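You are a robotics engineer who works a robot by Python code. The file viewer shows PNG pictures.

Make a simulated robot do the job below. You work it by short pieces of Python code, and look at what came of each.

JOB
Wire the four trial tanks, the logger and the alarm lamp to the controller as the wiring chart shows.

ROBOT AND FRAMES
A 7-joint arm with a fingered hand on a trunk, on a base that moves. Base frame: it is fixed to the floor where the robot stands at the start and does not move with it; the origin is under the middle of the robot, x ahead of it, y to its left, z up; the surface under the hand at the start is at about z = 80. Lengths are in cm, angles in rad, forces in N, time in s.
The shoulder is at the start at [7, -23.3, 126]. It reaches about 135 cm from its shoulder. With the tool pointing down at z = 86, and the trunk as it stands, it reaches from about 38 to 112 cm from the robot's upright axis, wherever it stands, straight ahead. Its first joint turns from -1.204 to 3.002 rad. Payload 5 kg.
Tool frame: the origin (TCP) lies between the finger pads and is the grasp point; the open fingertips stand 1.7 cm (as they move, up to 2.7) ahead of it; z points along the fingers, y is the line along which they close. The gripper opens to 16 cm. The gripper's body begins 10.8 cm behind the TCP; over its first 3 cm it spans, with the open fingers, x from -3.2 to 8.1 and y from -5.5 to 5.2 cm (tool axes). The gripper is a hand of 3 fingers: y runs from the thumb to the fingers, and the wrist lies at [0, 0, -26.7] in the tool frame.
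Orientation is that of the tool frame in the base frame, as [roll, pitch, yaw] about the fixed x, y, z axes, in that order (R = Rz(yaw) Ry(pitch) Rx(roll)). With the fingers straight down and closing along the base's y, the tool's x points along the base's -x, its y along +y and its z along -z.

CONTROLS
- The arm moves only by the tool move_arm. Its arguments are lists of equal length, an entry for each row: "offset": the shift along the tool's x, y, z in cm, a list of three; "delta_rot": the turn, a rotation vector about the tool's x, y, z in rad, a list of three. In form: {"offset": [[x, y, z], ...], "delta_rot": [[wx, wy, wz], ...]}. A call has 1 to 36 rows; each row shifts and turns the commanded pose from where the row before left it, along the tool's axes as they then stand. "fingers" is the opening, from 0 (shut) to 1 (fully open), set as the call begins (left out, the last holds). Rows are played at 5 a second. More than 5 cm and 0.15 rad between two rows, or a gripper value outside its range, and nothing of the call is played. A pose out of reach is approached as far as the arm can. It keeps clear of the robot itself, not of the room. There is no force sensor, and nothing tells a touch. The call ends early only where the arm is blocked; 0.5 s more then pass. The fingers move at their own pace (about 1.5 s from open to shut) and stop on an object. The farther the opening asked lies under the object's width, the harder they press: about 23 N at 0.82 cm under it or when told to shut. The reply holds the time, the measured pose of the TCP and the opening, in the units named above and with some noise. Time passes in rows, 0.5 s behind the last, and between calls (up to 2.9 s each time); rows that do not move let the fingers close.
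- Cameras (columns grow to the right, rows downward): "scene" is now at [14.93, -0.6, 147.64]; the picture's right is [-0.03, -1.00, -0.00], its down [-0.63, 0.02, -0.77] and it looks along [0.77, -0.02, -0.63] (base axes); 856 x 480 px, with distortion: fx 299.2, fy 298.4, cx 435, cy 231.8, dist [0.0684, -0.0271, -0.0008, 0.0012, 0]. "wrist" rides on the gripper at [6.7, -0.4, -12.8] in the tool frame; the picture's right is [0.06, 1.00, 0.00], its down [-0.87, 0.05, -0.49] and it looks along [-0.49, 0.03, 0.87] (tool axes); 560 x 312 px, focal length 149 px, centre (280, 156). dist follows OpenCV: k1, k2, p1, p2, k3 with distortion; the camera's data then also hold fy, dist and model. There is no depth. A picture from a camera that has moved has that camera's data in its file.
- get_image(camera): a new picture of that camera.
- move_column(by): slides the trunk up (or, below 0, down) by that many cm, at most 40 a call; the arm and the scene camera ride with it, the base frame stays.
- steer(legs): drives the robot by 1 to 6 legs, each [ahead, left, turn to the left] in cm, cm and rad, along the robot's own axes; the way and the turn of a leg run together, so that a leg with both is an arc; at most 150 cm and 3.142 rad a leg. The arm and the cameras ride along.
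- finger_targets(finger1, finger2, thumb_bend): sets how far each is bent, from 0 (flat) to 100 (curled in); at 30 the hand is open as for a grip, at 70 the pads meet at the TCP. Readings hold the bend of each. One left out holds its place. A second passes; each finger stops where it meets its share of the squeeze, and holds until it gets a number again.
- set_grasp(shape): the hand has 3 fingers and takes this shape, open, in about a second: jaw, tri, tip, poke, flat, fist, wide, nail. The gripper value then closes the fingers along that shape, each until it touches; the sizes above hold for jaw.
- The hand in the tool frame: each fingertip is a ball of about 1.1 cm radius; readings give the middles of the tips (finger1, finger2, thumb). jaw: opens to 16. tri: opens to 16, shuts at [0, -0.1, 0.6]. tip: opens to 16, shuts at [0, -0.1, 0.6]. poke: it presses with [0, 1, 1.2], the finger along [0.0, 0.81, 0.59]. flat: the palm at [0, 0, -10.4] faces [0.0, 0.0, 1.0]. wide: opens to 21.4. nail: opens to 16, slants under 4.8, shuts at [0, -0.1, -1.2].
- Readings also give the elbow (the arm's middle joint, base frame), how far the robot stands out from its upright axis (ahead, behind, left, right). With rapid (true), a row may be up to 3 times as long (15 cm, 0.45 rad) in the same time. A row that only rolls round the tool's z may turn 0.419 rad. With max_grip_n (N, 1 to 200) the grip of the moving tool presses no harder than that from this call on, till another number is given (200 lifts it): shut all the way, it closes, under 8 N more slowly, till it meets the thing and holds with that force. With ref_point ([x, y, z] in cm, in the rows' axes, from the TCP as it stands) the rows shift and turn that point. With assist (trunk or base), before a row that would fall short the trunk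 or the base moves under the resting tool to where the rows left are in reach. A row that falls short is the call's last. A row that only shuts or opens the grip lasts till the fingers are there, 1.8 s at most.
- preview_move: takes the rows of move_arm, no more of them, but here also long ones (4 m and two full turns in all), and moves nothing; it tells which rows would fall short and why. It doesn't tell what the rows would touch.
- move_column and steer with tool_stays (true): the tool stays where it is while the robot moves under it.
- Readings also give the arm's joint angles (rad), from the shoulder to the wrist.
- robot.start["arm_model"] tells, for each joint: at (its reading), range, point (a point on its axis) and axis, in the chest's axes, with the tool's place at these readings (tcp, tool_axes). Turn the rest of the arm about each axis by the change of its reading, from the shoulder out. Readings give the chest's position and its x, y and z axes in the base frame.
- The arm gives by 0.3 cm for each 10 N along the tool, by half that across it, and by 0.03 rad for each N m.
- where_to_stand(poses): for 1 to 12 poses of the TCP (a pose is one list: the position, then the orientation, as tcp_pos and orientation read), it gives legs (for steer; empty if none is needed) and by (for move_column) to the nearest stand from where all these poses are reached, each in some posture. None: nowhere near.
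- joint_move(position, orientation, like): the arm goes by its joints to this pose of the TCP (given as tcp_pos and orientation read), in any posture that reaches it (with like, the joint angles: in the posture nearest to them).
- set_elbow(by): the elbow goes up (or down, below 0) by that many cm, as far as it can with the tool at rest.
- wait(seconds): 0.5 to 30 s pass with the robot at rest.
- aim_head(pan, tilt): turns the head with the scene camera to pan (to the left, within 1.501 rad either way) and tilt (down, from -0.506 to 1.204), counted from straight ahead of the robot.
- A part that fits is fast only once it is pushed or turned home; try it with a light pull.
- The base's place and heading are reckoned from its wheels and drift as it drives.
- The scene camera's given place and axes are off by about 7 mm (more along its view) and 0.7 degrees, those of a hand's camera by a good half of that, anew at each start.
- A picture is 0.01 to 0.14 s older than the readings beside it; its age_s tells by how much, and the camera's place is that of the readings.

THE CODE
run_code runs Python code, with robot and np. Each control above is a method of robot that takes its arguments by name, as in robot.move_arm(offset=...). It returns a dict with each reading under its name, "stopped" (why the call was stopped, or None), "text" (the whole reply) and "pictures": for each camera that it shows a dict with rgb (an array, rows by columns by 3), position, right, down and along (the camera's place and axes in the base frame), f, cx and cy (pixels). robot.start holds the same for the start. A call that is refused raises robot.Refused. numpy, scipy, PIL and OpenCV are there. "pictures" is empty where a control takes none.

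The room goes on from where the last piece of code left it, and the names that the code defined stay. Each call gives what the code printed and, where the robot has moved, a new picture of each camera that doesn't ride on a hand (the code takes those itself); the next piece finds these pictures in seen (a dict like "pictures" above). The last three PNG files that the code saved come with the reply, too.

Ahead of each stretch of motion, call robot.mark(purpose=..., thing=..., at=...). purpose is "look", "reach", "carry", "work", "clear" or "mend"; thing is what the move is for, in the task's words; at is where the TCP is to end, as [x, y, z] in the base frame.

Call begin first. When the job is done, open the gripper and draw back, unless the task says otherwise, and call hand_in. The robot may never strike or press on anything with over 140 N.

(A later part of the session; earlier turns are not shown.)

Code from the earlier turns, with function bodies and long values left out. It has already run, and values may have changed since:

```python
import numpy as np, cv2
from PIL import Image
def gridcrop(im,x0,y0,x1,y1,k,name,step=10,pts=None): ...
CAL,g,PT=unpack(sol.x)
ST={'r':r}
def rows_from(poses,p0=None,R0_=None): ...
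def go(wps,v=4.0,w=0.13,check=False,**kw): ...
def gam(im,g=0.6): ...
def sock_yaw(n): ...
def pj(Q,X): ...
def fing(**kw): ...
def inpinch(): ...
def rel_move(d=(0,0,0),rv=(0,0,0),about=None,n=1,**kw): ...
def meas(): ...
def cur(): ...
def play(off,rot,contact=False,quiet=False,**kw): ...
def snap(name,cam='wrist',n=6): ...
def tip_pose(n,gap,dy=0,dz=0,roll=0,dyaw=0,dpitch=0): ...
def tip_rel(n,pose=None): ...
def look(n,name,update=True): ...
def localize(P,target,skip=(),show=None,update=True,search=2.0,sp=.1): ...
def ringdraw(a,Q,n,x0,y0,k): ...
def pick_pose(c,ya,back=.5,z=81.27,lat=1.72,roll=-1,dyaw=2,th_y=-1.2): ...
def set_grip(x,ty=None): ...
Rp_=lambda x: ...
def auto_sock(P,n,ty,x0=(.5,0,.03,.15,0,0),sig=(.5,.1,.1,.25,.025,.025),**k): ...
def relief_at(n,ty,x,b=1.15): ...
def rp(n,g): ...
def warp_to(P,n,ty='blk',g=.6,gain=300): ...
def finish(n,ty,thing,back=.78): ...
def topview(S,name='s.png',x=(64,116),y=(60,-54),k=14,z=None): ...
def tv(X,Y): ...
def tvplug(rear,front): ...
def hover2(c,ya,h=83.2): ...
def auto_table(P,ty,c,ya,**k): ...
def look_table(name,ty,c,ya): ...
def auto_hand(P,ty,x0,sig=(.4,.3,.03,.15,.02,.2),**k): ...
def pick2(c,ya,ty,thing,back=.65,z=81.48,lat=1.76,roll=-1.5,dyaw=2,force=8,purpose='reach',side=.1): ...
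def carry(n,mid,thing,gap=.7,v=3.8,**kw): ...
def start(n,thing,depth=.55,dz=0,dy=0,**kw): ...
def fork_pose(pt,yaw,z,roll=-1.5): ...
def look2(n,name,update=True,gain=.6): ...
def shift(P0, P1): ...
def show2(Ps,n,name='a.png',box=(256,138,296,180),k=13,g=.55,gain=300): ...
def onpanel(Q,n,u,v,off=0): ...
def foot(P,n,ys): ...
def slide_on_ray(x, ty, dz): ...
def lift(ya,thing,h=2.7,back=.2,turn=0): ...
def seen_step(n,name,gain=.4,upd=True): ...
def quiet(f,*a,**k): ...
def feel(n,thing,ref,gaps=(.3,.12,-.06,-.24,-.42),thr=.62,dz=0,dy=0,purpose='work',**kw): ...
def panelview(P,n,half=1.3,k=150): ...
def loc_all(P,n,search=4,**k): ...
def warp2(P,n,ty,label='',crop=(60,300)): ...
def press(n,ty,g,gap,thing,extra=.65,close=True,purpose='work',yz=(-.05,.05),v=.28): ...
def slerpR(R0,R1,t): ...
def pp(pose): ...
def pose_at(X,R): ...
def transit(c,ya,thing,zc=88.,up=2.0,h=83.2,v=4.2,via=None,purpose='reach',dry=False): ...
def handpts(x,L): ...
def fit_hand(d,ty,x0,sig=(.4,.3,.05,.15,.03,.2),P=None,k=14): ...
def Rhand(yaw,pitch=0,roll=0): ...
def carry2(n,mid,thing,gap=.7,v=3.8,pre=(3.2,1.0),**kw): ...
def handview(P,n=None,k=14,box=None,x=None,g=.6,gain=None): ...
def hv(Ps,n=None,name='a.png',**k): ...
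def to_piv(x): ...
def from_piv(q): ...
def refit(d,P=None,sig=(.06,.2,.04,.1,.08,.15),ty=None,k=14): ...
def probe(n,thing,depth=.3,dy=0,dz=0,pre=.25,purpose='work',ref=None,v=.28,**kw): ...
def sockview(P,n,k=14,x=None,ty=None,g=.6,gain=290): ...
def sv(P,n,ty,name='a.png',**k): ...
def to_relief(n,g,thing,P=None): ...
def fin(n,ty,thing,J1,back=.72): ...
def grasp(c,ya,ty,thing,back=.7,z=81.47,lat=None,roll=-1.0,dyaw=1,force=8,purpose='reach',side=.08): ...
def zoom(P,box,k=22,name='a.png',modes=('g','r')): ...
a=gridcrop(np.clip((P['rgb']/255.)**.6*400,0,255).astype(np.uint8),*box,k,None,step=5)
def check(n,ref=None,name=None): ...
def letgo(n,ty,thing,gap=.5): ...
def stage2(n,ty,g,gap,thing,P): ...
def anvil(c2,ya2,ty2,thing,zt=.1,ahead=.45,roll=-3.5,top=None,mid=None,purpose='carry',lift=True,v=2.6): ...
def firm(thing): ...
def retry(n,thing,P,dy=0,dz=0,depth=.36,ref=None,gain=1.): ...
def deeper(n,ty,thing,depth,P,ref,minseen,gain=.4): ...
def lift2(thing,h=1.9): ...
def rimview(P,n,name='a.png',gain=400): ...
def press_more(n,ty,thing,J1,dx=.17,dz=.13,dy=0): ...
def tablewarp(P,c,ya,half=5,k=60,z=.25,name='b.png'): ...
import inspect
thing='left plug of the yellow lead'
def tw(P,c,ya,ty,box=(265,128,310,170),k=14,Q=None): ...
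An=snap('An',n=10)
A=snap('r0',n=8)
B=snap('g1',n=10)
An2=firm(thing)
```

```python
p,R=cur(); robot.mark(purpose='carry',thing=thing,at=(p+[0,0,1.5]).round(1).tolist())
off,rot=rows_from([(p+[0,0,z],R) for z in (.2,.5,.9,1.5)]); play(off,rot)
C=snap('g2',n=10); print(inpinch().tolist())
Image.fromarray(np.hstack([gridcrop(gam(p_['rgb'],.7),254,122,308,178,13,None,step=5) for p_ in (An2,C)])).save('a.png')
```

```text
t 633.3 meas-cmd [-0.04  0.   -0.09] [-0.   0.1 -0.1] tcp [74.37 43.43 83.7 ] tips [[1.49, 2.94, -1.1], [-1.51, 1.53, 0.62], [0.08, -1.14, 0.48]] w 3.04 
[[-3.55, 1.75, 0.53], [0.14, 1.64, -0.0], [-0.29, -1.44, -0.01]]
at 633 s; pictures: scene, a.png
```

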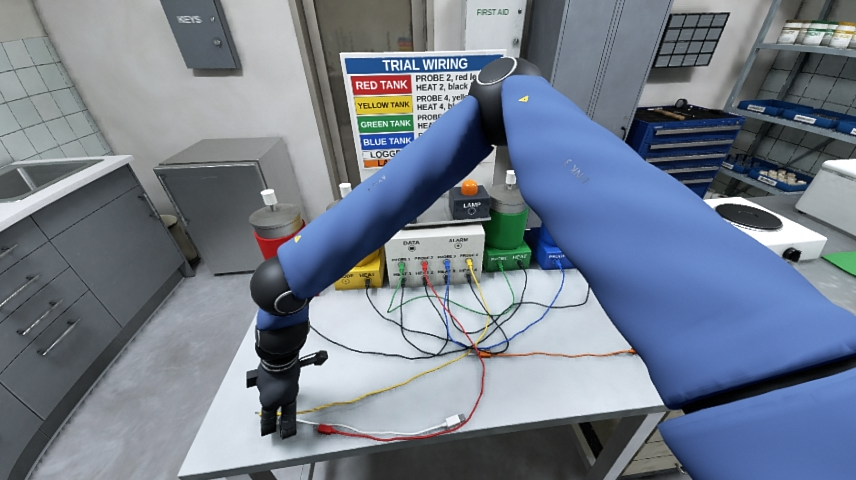

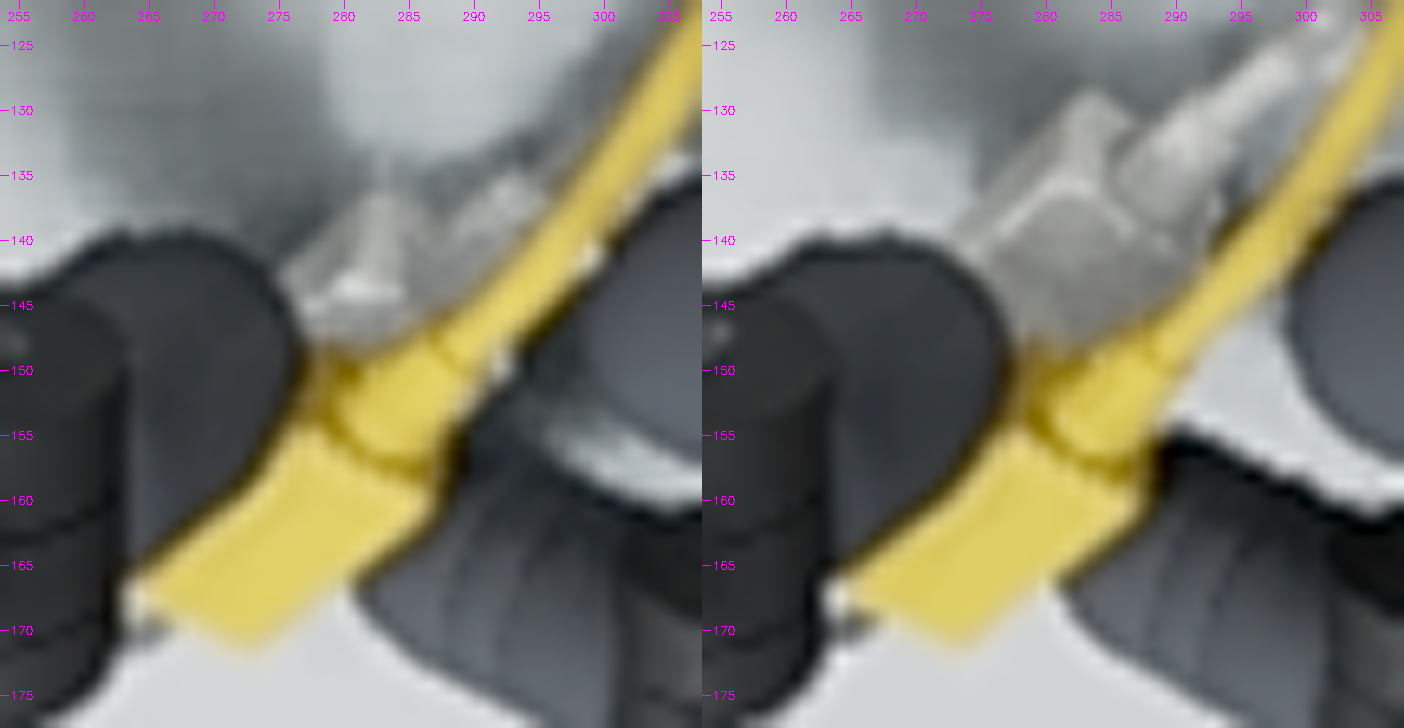

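```python
robot.mark(purpose='carry',thing=thing+', firming the grip',at=cur()[0].round(1).tolist())
fing(finger2=73); An2=snap('An2',n=12); print(inpinch().tolist())
hv([C,An2],box=(254,140,300,182),k=16)
cw,yw=auto_table(An2,'wh',[74.35,44.45],78)
```

```text
t 634.5 bend [66.0, 70.0, 69.0] tips [[1.49, 2.94, -1.1], [-1.52, 1.05, 0.51], [0.05, -1.62, 0.61]] d 3.10 
[[-3.55, 1.75, 0.53], [0.29, 1.2, 0.17], [-0.04, -1.87, -0.06]]
edges 52/85 rms 0.38 plug [74.01 44.84] yaw 84.4 sd [0.018 0.038 0.016]
at 634 s; pictures: scene, a.png
```

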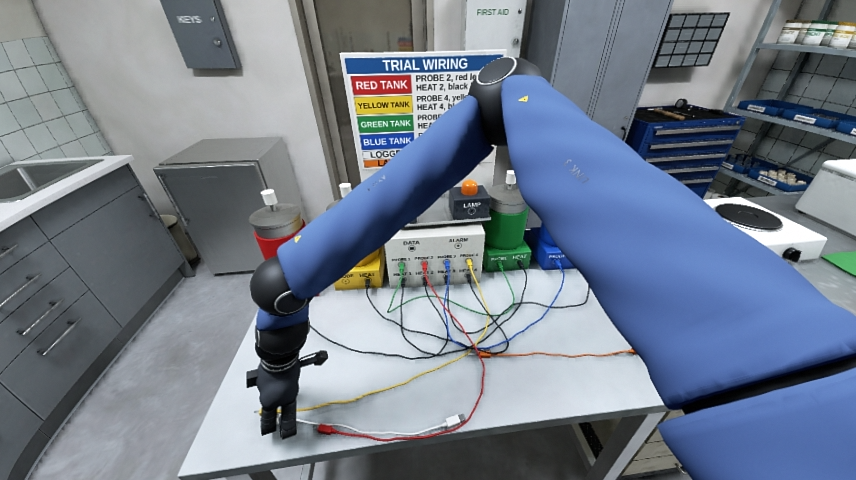

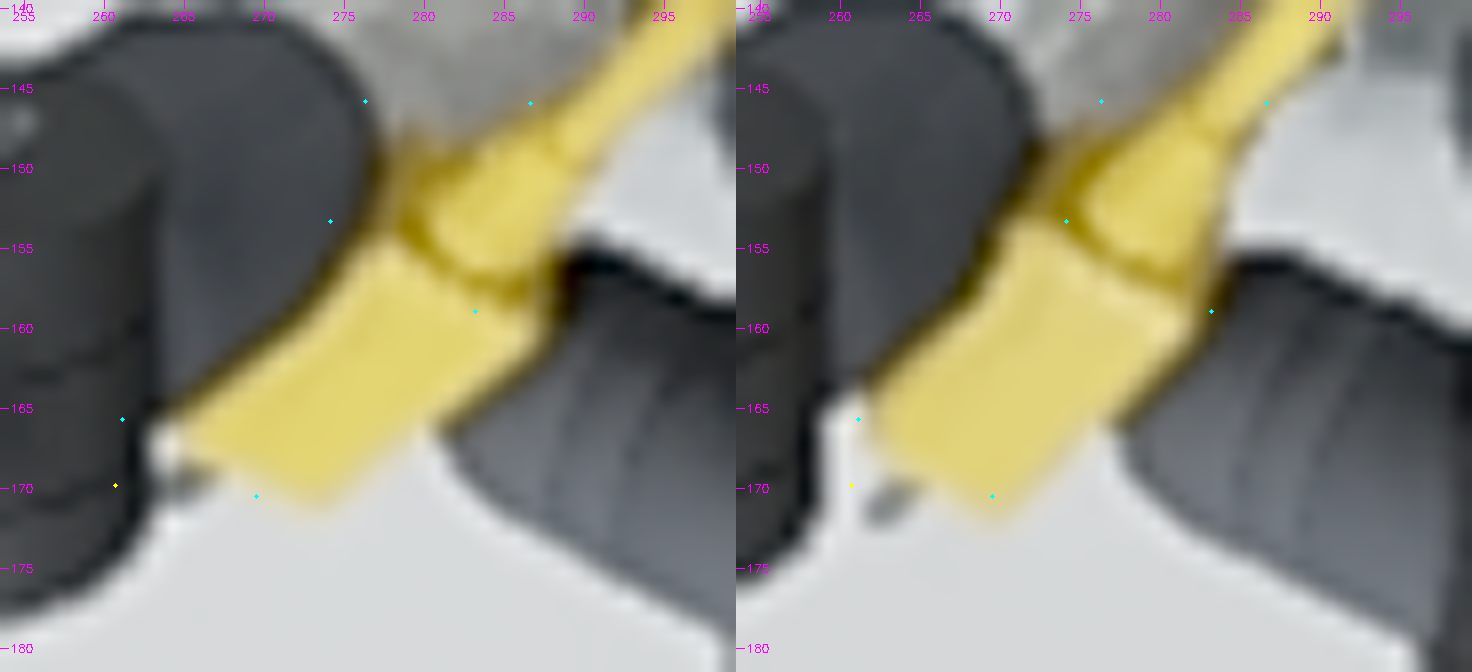

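```python
x=fit_hand({(-1,-1,1):(271.4,153.0),(-1,1,1):(282.4,159.7),(1,1,1):(270.0,172.3),(1,-1,1):(261.2,166.7),(-1,-1,-1):(275.0,147.1),'r':(283.8,146.5),'t':(262.3,171.8)},'col',[.7,-.35,0,-.05,0,.1],sig=(.3,.3,.1,.2,.05,.3),P=An2); set_grip(x,'col')
Image.fromarray(An2['fitim']).save('a.png')
print(pp(cur()), pp(tip_pose('YP',3.0,dz=.8)), np.degrees(sock_yaw('YP')))
```

```text
in hand [ 0.81 -0.36  0.01] [-3.2 -0.5  8. ] sd [0.1  0.03 0.08] [0.6 0.8 1.8] res [ 0.5  0.7 -1.  -0.1 -0.2 -0.2  0.1  0.3  0.2 -0.4  0.3 -0.4  0.1  0. ]
tip in pinch [ 3.55 -0.52 -0.02]
[74.063 44.248 83.361] [105.299  34.501  84.843] -3.3401602960422476
at 634 s; pictures: a.png
```

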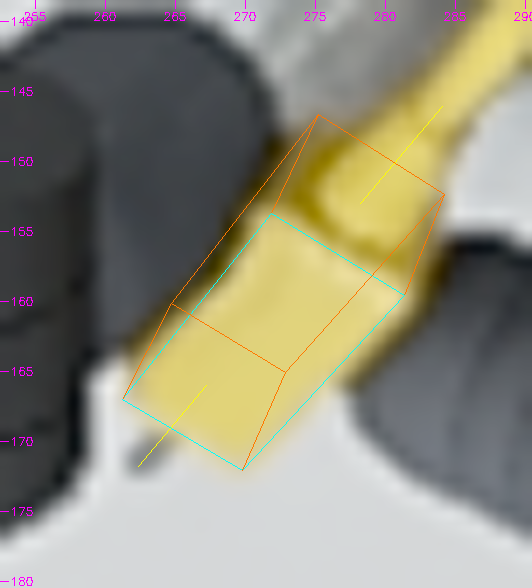

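```python
xr=x.copy(); x0=x.copy(); x0[5]=0; set_grip(x0,'col')
mid=[pose_at([77.5,43,88],Rhand(74))+(2.2,),pose_at([87,40,93],Rhand(42)),pose_at([98,36,90],Rhand(8))]
n='YP'
P=carry2(n,mid,thing,pre=(3.0,.8),v=4.0)
P=snap('YPb',n=16); localize(P,n,update=False); hv([An2,P],n,box=(250,142,296,186),k=16,x=xr)
```

```text
tip in pinch [ 3.55 -0.52 -0.02]
17 rows
t 638.8 meas-cmd [-0.11  0.28 -0.  ] [-0.2 -0.2  0.1] tcp [106.69  34.26  84.36] tips [[1.49, 2.94, -1.1], [-1.55, 1.37, 0.46], [-0.05, -1.23, 0.47]] w 3.12 
rings YP 0.39(-0.0,0.0) | seen-cmd [0.08 0.   0.1 ] [ 0.  -0.1 -0. ]
tip [-0.74  0.26  0.11] [ 0.1  0.2 -0.1]
rings YP 0.39(-0.0,0.0) | seen-cmd [ 0. -0.  0.] [-0. -0. -0.]
at 639 s; pictures: scene, a.png
```

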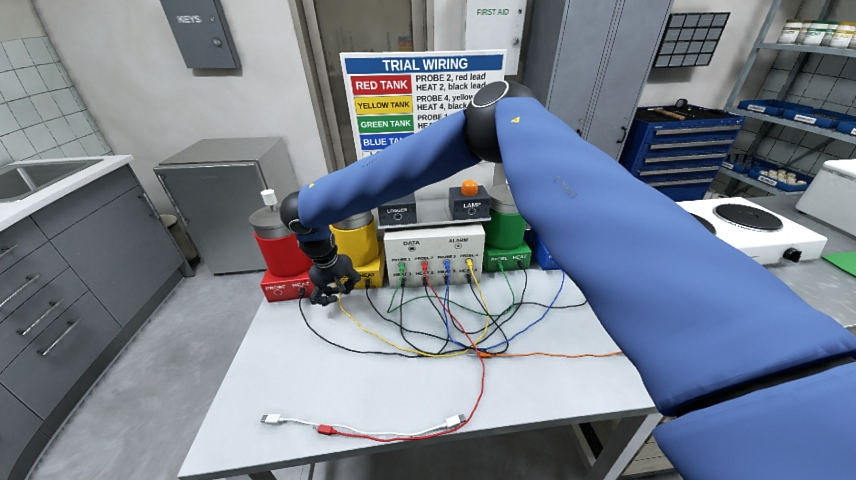

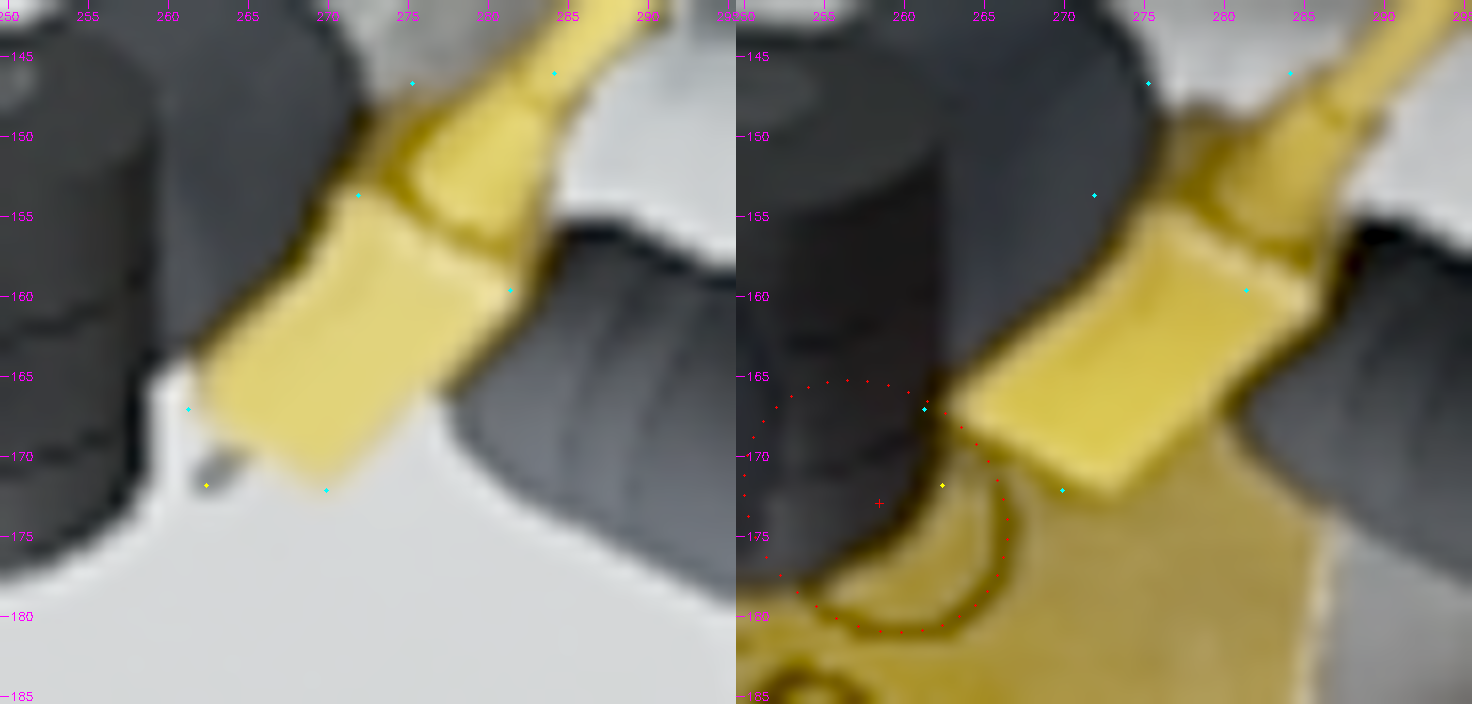

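```python
set_grip(xr,'col')
x=refit({(-1,-1,1):(275.8,154.1),(-1,1,1):(286.0,160.2),(1,1,1):(272.9,172.4),(1,-1,1):(262.8,167.1),(-1,-1,-1):(278.4,147.9),'r':(287.7,147.6)},P,sig=(.1,.4,.05,.15,.06,.15)); xr=x.copy(); x0=x.copy(); x0[5]=0; set_grip(x0,'col')
print(tip_rel(n), tip_rel(n,meas()))
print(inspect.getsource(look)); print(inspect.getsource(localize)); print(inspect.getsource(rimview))
a=gridcrop(gam(P['rgb'],.8),240,160,280,202,14,None,step=5); ringdraw(a,P['Q'],n,240,160,14)
Image.fromarray(np.hstack([P['fitim'],a])).save('a.png')
Image.fromarray(cv2.resize(gam(P['rgb'],.7),None,fx=2.5,fy=2.5,interpolation=cv2.INTER_CUBIC)).save('b.png')
```

```text
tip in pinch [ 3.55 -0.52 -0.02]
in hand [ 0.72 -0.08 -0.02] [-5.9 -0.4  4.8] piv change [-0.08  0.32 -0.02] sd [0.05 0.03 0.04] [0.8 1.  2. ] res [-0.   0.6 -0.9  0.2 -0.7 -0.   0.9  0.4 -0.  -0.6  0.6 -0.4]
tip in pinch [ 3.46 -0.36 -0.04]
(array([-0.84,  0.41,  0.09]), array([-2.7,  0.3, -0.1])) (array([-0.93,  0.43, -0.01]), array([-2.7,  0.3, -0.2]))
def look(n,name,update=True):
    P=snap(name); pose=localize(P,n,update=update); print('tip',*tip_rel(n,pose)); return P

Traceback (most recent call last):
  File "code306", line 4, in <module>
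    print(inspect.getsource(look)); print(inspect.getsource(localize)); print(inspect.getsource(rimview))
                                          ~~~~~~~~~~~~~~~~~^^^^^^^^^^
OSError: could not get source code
at 639 s; pictures: none, as the robot has not moved
```

```python
a=gridcrop(gam(P['rgb'],.8),240,160,280,202,14,None,step=5); ringdraw(a,P['Q'],n,240,160,14)
Image.fromarray(np.hstack([P['fitim'],a])).save('a.png')
Image.fromarray(cv2.resize(gam(P['rgb'],.7),None,fx=2.5,fy=2.5,interpolation=cv2.INTER_CUBIC)).save('b.png')
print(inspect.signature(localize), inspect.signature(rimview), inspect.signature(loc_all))
```

```text
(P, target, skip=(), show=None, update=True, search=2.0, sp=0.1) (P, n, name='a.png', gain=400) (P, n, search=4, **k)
at 639 s; pictures: a.png, b.png
```

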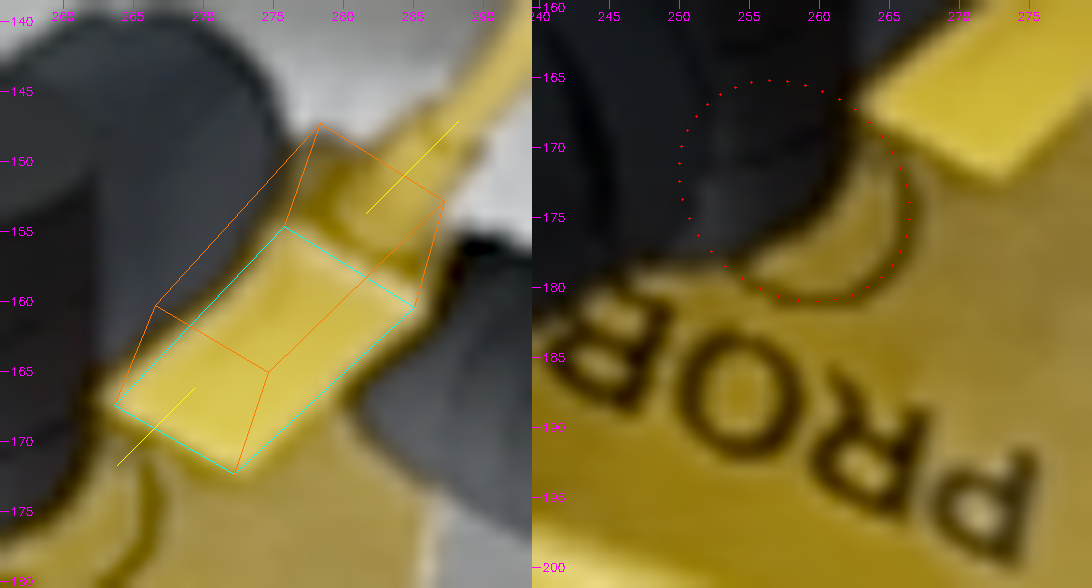

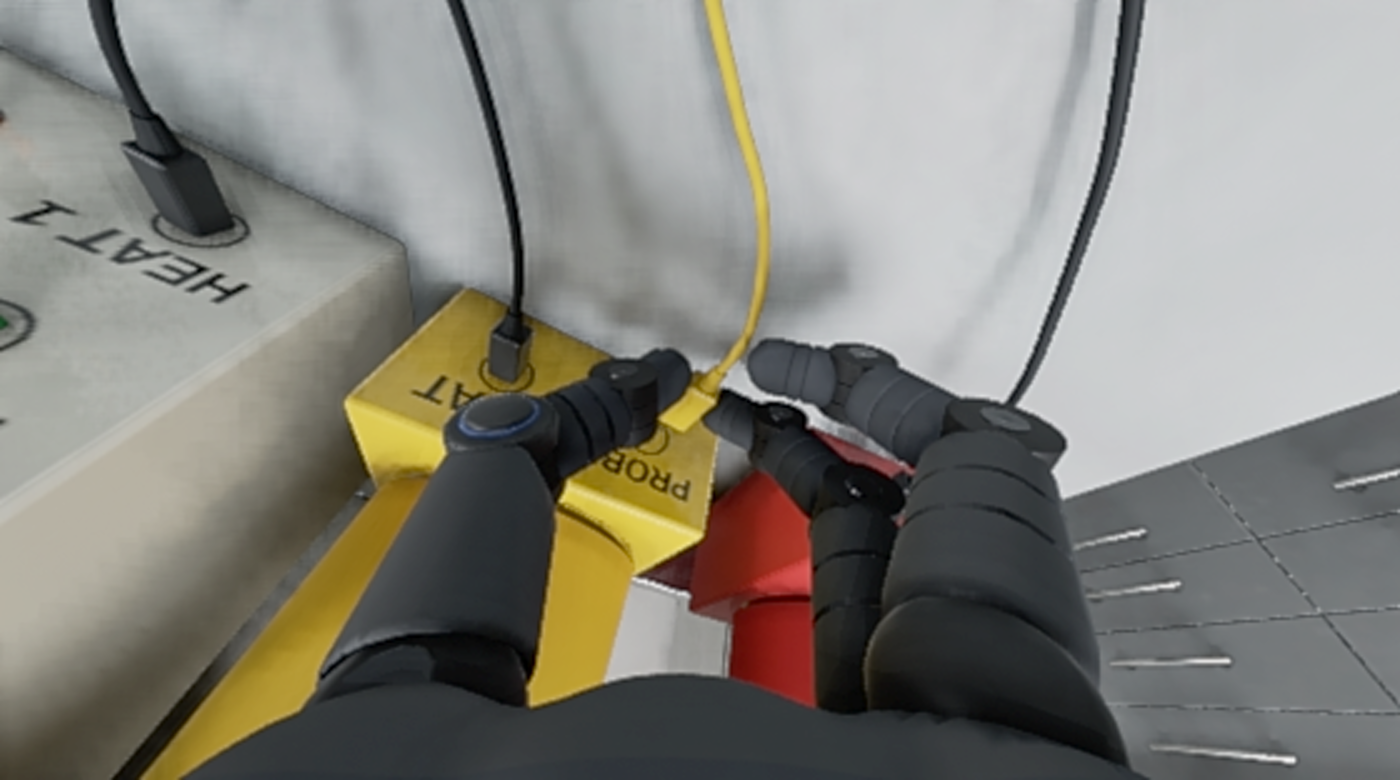

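```python
P2_=dict(P); pose=loc_all(P2_,n,update=False); print(tip_rel(n,pose if pose is not None else P2_['true']))
```

```text
rings YP 0.39(-0.0,0.0) | seen-cmd [ 0. -0.  0.] [-0. -0. -0.]
(array([-0.83,  0.41,  0.1 ]), array([-2.7,  0.3, -0.1]))
at 639 s; pictures: none, as the robot has not moved
```

```python
ims=[]
for m in ('YH','H1','YP'):
    u=pj(P['Q'],PT[m])[0].round().astype(int); box=(u[0]-22,u[1]-18,u[0]+22,u[1]+18)
    a=gridcrop(gam(P['rgb'],.7),*box,11,None,step=5); ringdraw(a,P['Q'],m,box[0],box[1],11); ims.append(a)
Image.fromarray(np.hstack(ims)).save('a.png')
```

```text
at 639 s; pictures: a.png
```

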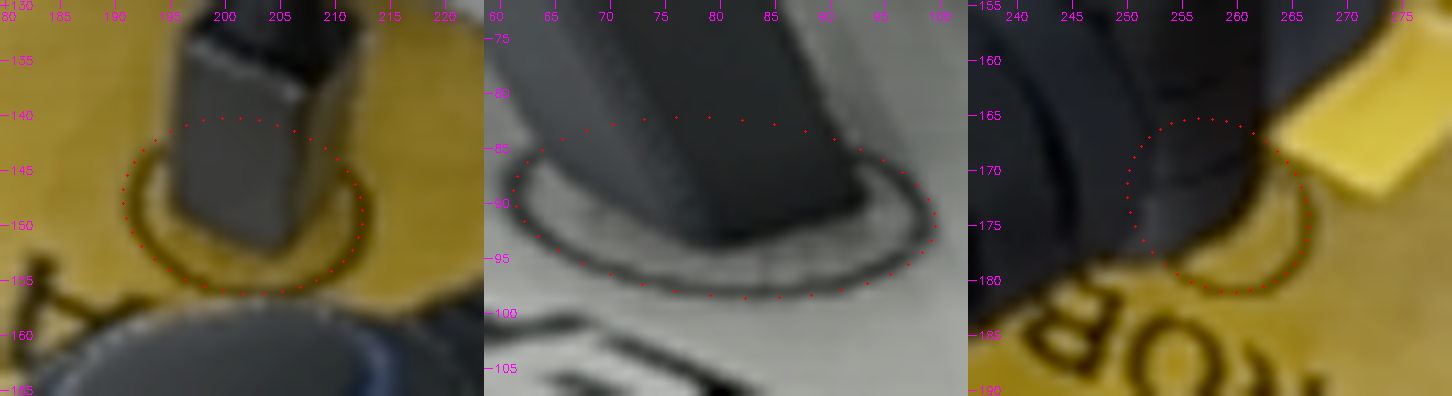

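```python
Pref=P; P=probe(n,thing,depth=.36,pre=.3,dy=.0,ref=Pref); hv([Pref,P],n,box=(250,142,296,186),k=16,x=xr)
```

```text
t 640.6 meas-cmd [-0.04 -0.1  -0.02] [0.3 0.3 0.1] tcp [107.95  33.59  84.39] tips [[1.49, 2.94, -1.1], [-1.51, 1.33, 0.58], [0.01, -1.14, 0.51]] w 3.05 
rings YP 0.36(-0.0,-0.0) | seen-cmd [ 0.01 -0.06 -0.01] [-0.  0. -0.]
tip cmd [0.36 0.   0.  ] seen [ 0.37 -0.06 -0.01] [-0. -0. -0.] meas [ 0.32 -0.1  -0.04] [[-3.55, 1.75, 0.53], [0.2, 1.46, 0.06], [-0.22, -1.41, -0.01]]
plug shift px [ 0.5   -0.125] match 0.97
at 641 s; pictures: scene, a.png
```

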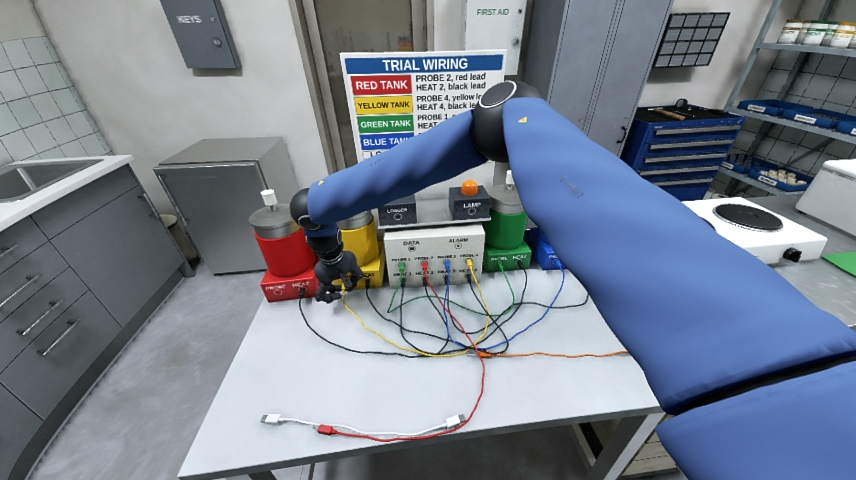

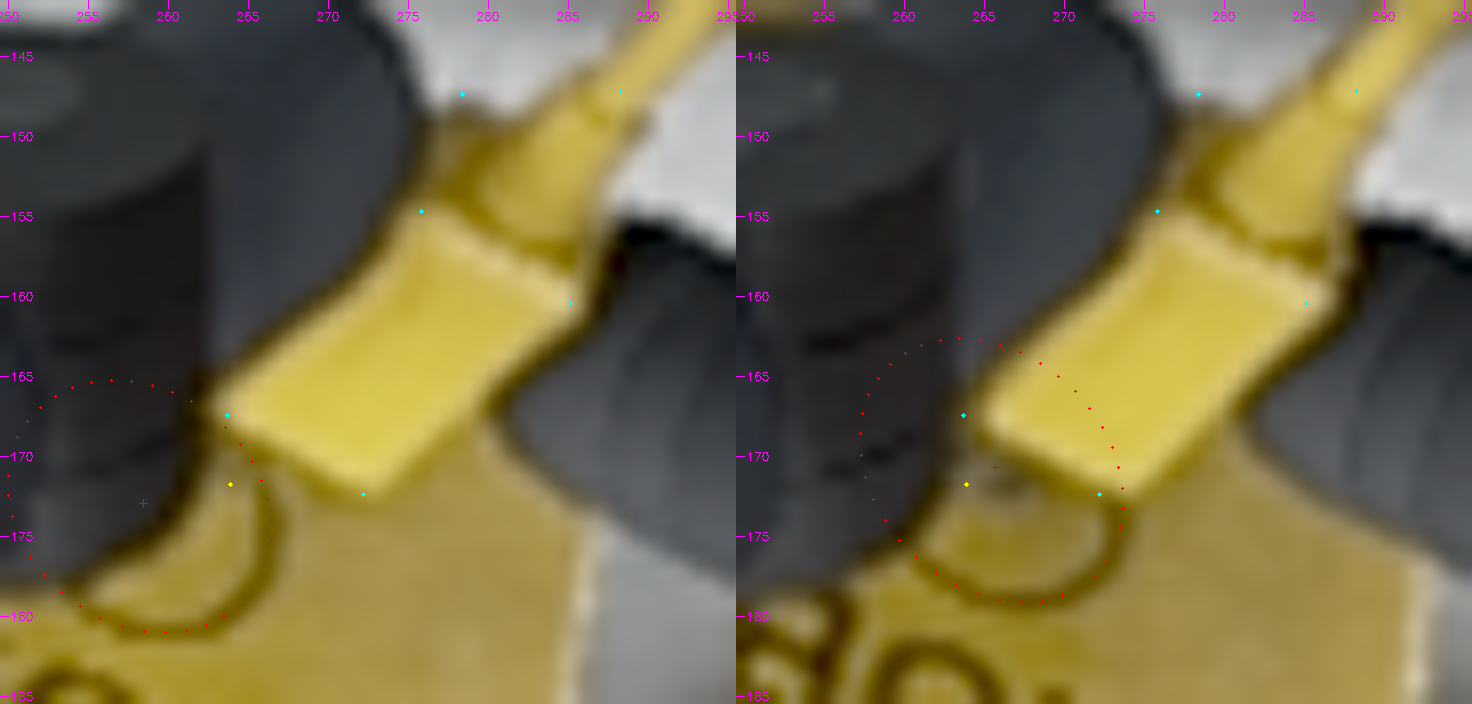

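```python
P=deeper(n,'col',thing,1.05,P,Pref,.7)
```

```text
t 641.7 meas-cmd [ 0.01 -0.07 -0.05] [0.3 0.2 0.1] tcp [108.63  33.55  84.39] tips [[1.49, 2.94, -1.1], [-1.55, 1.48, 0.61], [-0.02, -1.0, 0.52]] w 2.99 
rings YP 0.32(-0.0,-0.0) | seen-cmd [ 0.01 -0.04 -0.  ] [-0. -0. -0.]
tip cmd [1.05 0.   0.  ] seen [ 1.06 -0.04 -0.  ] [-0.  0. -0.] meas [ 1.07 -0.06 -0.06] [[-3.55, 1.75, 0.53], [0.19, 1.61, 0.03], [-0.24, -1.27, -0.03]]
plug shift px [ 1.625 -0.25 ] match 0.95
t 642.6 bend [66.0, 64.0, 67.0] tips [[1.49, 2.94, -1.1], [-1.45, 2.2, 0.57], [-0.03, -1.67, 0.56]] d 4.12 
rings YP 0.45(-0.0,0.0) | seen-cmd [ 0.09 -0.14  0.06] [-0. -0. -0.]
[-2.43  0.    0.01] [-2.33 -0.13  0.07] [[-3.55, 1.75, 0.53], [-0.18, 2.23, -0.06], [0.03, -1.88, 0.02]]
at 643 s; pictures: scene, a.png
```

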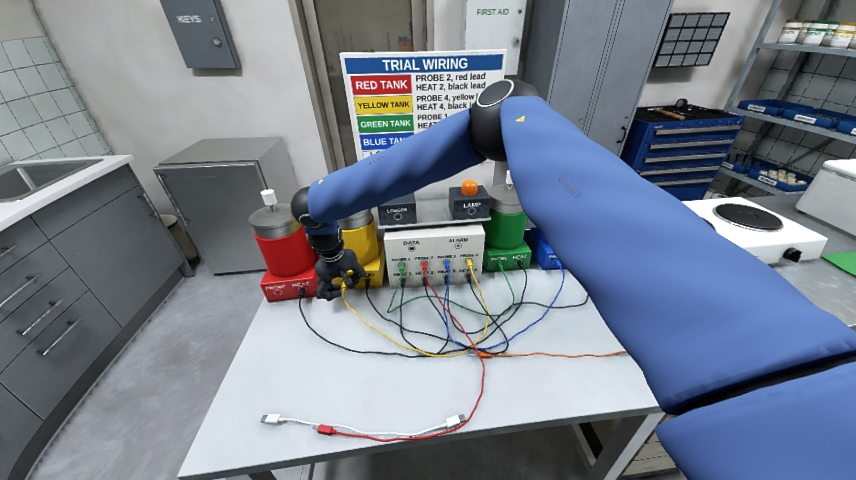

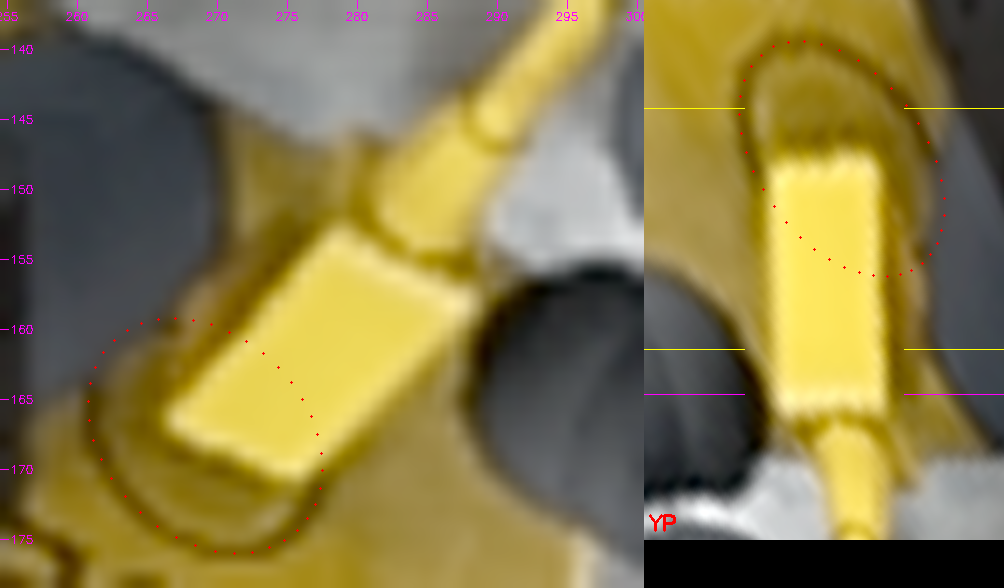

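```python
gap=.52
J1=stage2(n,'col',[-(2.68+1.15+gap),-.1,0],gap,thing,P)
```

```text
t 643.7 meas-cmd [ 0.06 -0.11 -0.06] [ 0.2  0.4 -0.2] tcp [106.75  33.67  84.21] tips [[1.49, 2.94, -1.1], [-1.47, 2.08, 0.62], [-0.1, -1.61, 0.46]] w 3.53 
rings H1 0.60(0.7,-0.5) YP 0.40(-0.1,0.0) | seen-cmd [ 0.05 -0.13 -0.09] [ 0.1  0.  -0.1]
[-4.32 -0.03 -0.25] [[-3.55, 1.75, 0.53], [-0.1, 2.13, -0.08], [0.04, -1.8, 0.13]]
t 645.0 bend [66.0, 71.0, 70.0] tips [[1.49, 2.94, -1.1], [-1.45, 0.77, 0.48], [-0.01, -1.09, 0.35]] d 2.36 
rings YP 0.36(0.0,-0.0) | seen-cmd [-0.04  0.03 -0.04] [0. 0. 0.]
t 646.6 meas-cmd [-0.37  0.19 -0.05] [0.2 0.3 0.3] tcp [107.97  33.65  84.26] tips [[1.49, 2.94, -1.1], [-1.53, 0.82, 0.36], [-0.02, -1.04, 0.35]] w 2.86 
rings H1 0.61(0.6,0.1) YP 0.21(0.1,0.3) YH 0.62(-0.1,-0.3) | seen-cmd [-0.27  0.22 -0.09] [ 0.1  0.  -0. ]
[[-3.55, 1.75, 0.53], [0.34, 1.0, 0.34], [-0.28, -1.31, 0.13]] [-3.13  0.09 -0.15] [-3.41  0.3  -0.24]
at 647 s; pictures: scene, b.png
```

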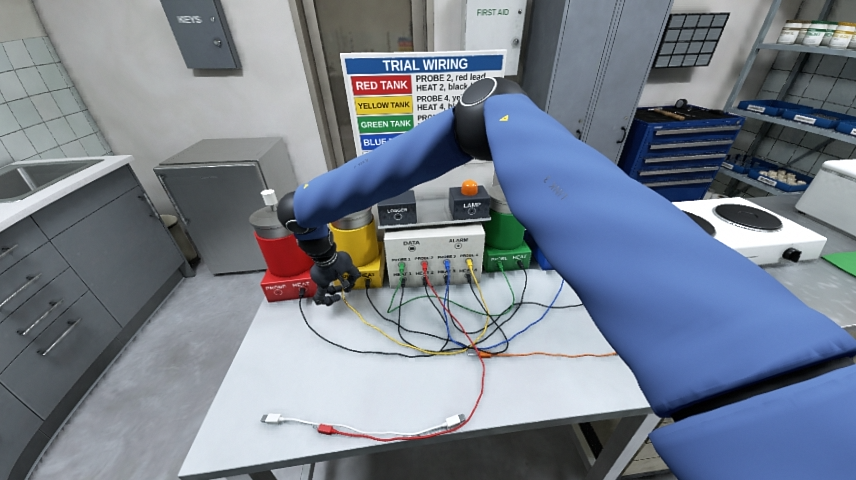

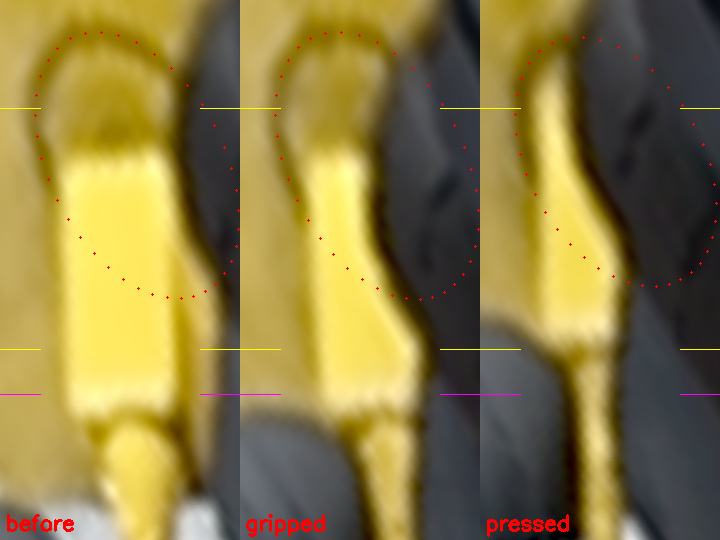

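```python
J3=fin(n,'col',thing,J1,back=.72)
```

```text
t 647.7 meas-cmd [ 0.    0.02 -0.04] [ 0.2 -0.   0. ] tcp [107.25  33.69  84.26] tips [[1.49, 2.94, -1.1], [-1.56, 0.72, 0.39], [-0.05, -1.24, 0.41]] w 3.1 
rings YP 0.29(0.0,0.0) | seen-cmd [-0.01  0.05  0.01] [ 0. -0.  0.]
t 648.6 bend [66.0, 65.0, 69.0] tips [[1.49, 2.94, -1.1], [-1.42, 2.08, 0.62], [0.02, -1.39, 0.53]] d 3.76 
rings YP 0.32(-0.0,-0.0) | seen-cmd [-0.01 -0.02 -0.02] [-0.  0. -0.]
at 649 s; pictures: scene, b.png, s.png
```

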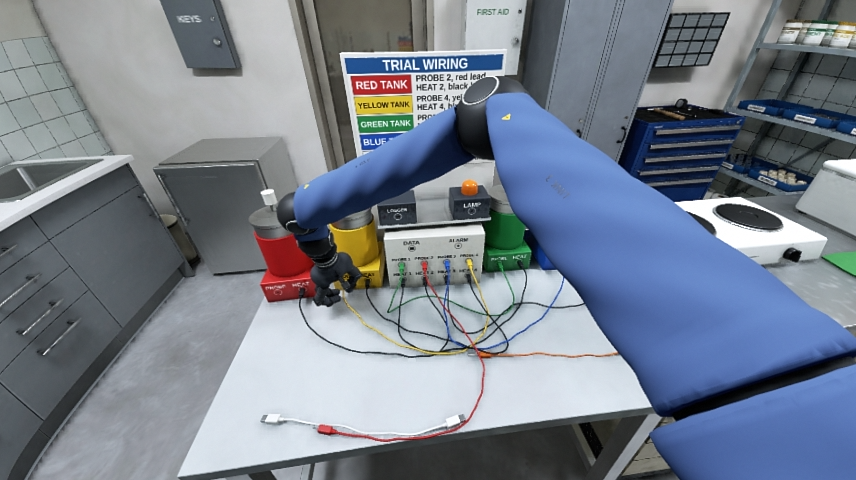

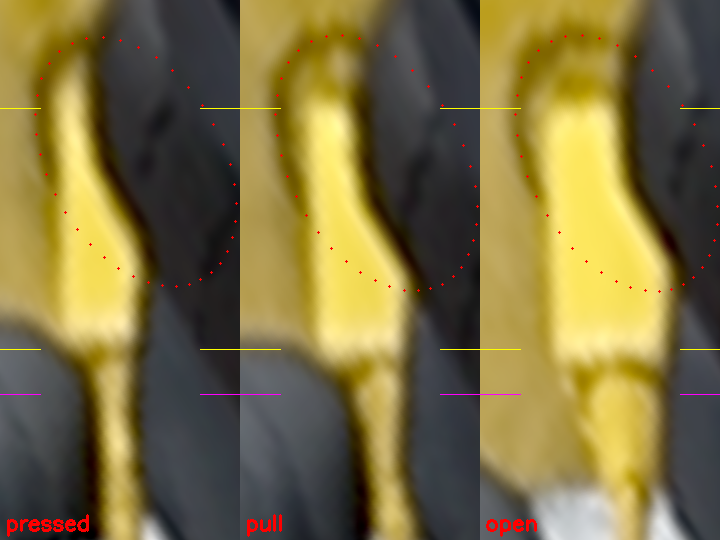

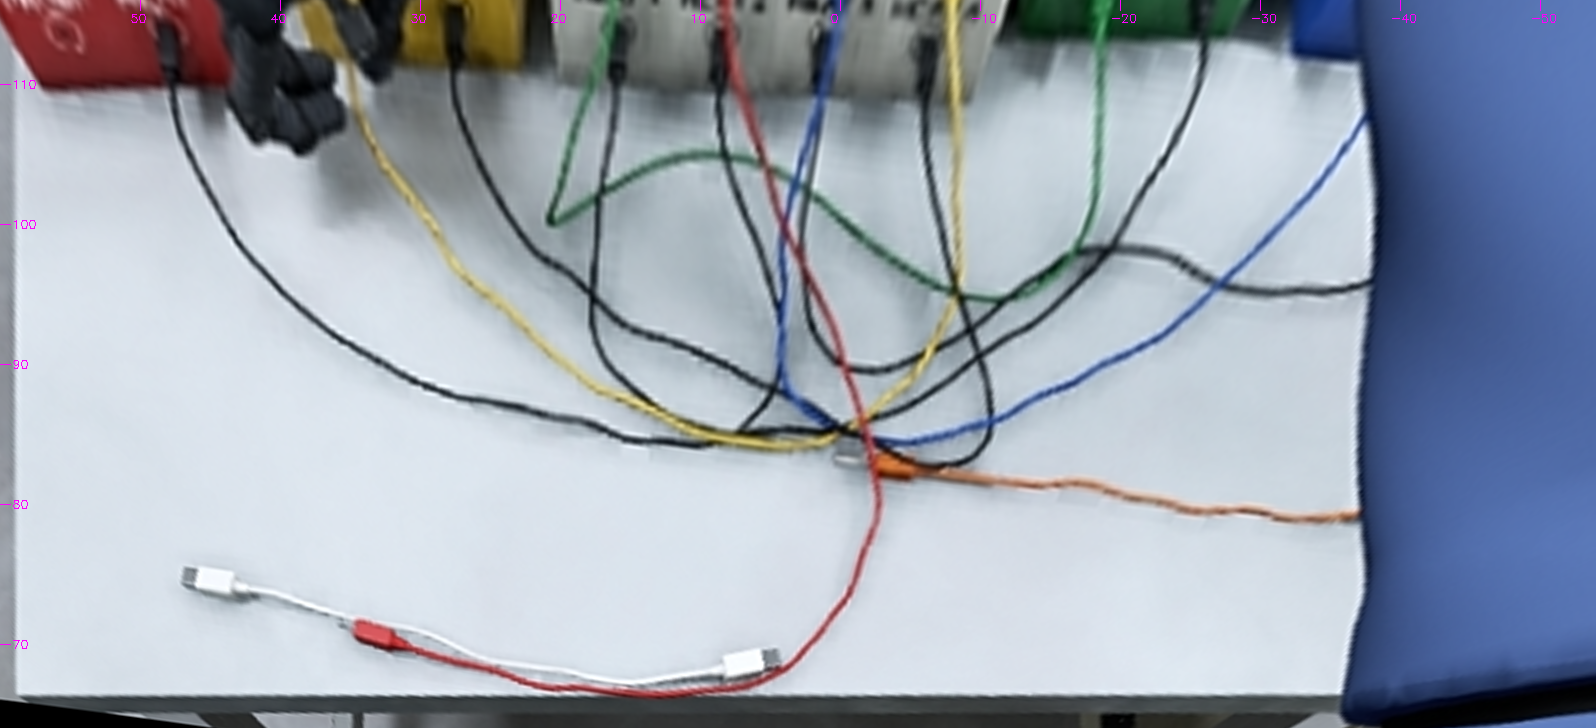

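```python
thing='left plug of the red lead'; c=np.array([70.75,33.35,80.77]); ya=77.
if transit(c,ya,thing,zc=89.5):
    P,c,ya=look_table('T','col',c,ya); tablewarp(P,c,ya,half=6,k=70)
```

```text
15 rows
t 652.1 meas-cmd [-0.1  -0.07  0.11] [0.1 0.1 0.1] tcp [71.23 31.82 83.53] tips [[1.49, 2.94, -1.1], [-1.46, 2.0, 0.65], [0.02, -1.39, 0.53]] w 3.3 
edges 63/79 rms 0.27 plug [70.6  33.23] yaw 71.3 sd [0.015 0.032 0.01 ]
at 652 s; pictures: scene, a.png, b.png
```

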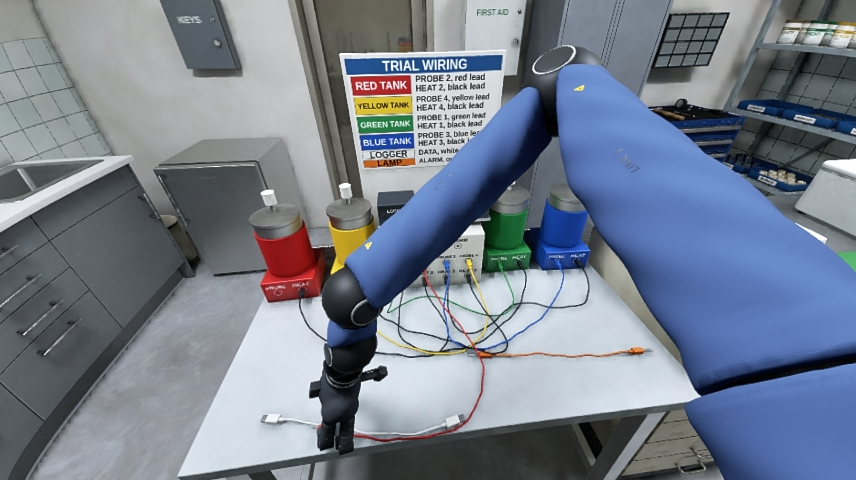

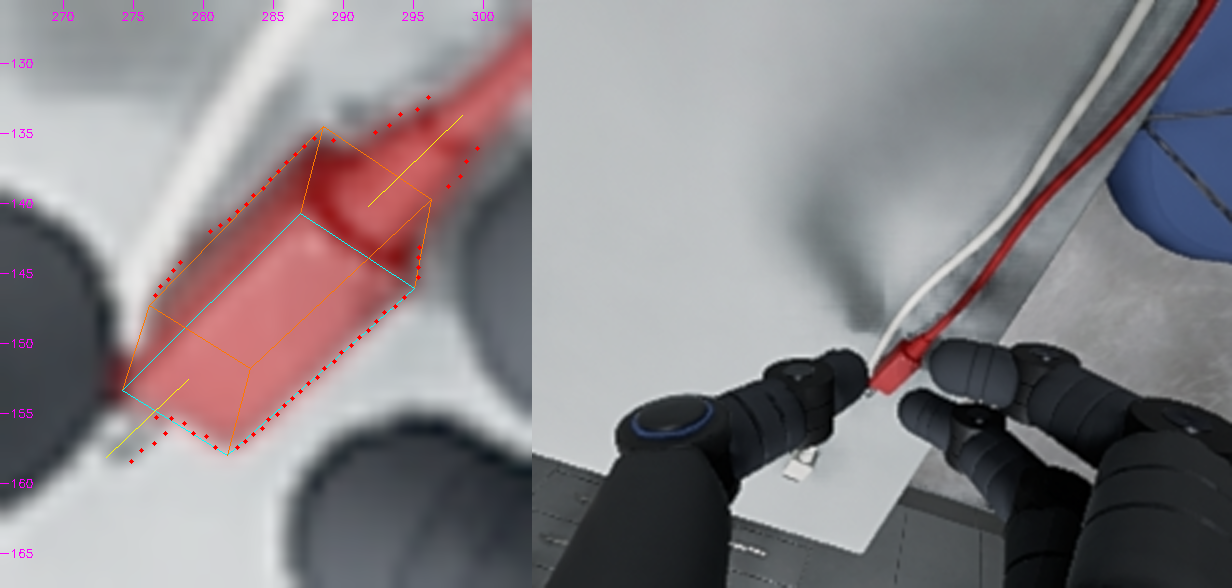

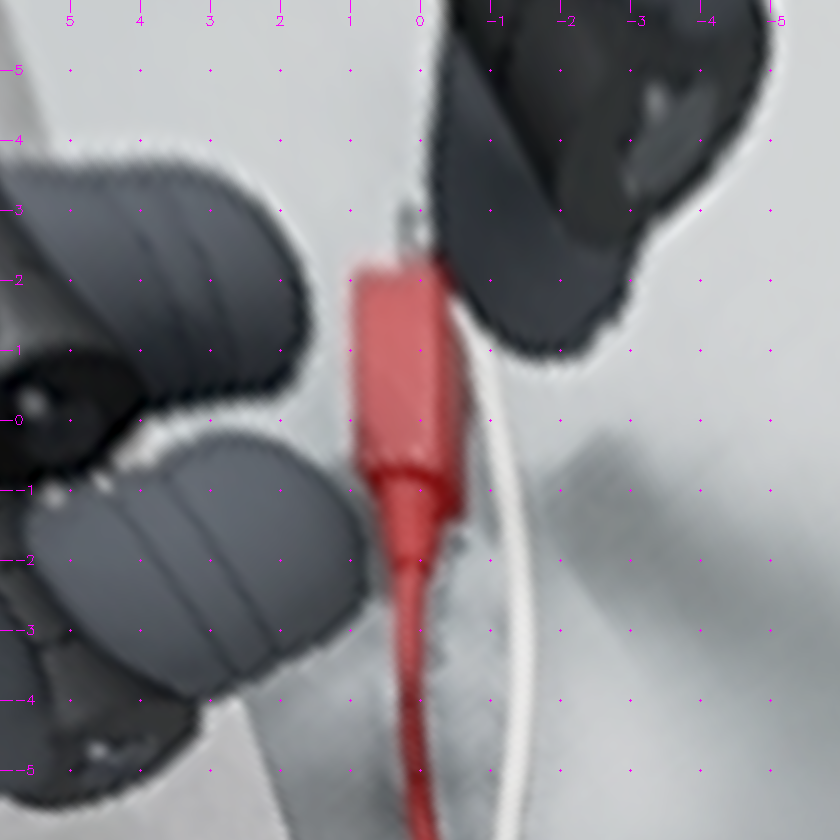

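```python
cw,yw=auto_table(P,'wh',[74.4,44.75],80); fw=P['fitim']
tg=pick_pose(c,ya,th_y=-1.38,back=.64,z=81.48,lat=1.76,roll=-1,dyaw=1)
robot.mark(purpose='reach',thing=thing,at=tg[0].round(1).tolist())
fing(thumb_bend=64); print(inpinch().tolist())
go([(tg[0]+[0,0,1.0],tg[1]),(tg[0]+[0,0,.3],tg[1]),tg+(.3,)],v=.9,w=.08,contact=True,max_grip_n=8)
pm,Rm=meas(); print('tips z',(pm+np.array(ST['r']['fingertips'])@Rm.T)[:,2])
A0=snap('g00',n=6)
fing(thumb_bend=69.5); A=snap('g0',n=6); print(inpinch().tolist())
pm,Rm=meas(); print('tips z',(pm+np.array(ST['r']['fingertips'])@Rm.T)[:,2])
Image.fromarray(np.hstack([gridcrop(gam(p_['rgb'],.7),252,124,302,172,14,None,step=5) for p_ in (A0,A)])).save('a.png')
Image.fromarray(fw).save('b.png')
```

```text
edges 74/76 rms 0.31 plug [74.2 44.6] yaw 79.5 sd [0.021 0.062 0.018]
t 653.0 bend [66.0, 65.0, 64.0] tips [[1.49, 2.94, -1.1], [-1.46, 2.0, 0.65], [-0.04, -2.36, 0.46]] d 4.59 
[[-3.55, 1.75, 0.53], [-0.07, 2.05, -0.11], [0.26, -2.51, 0.2]]
t 654.1 meas-cmd [ 0.18 -0.01  0.11] [-0.   0.2 -0. ] tcp [70.64 31.82 81.76] tips [[1.49, 2.94, -1.1], [-1.46, 2.0, 0.65], [-0.04, -2.36, 0.46]] w 4.18 
tips z [82.054 81.404 81.783]
t 655.4 bend [66.0, 65.0, 70.0] tips [[1.49, 2.94, -1.1], [-1.46, 2.0, 0.65], [0.03, -1.04, 0.39]] d 3.40 
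[[-3.55, 1.75, 0.53], [-0.07, 2.05, -0.11], [-0.31, -1.33, 0.08]]
tips z [81.94  81.291 81.534]
at 656 s; pictures: scene, a.png, b.png
```

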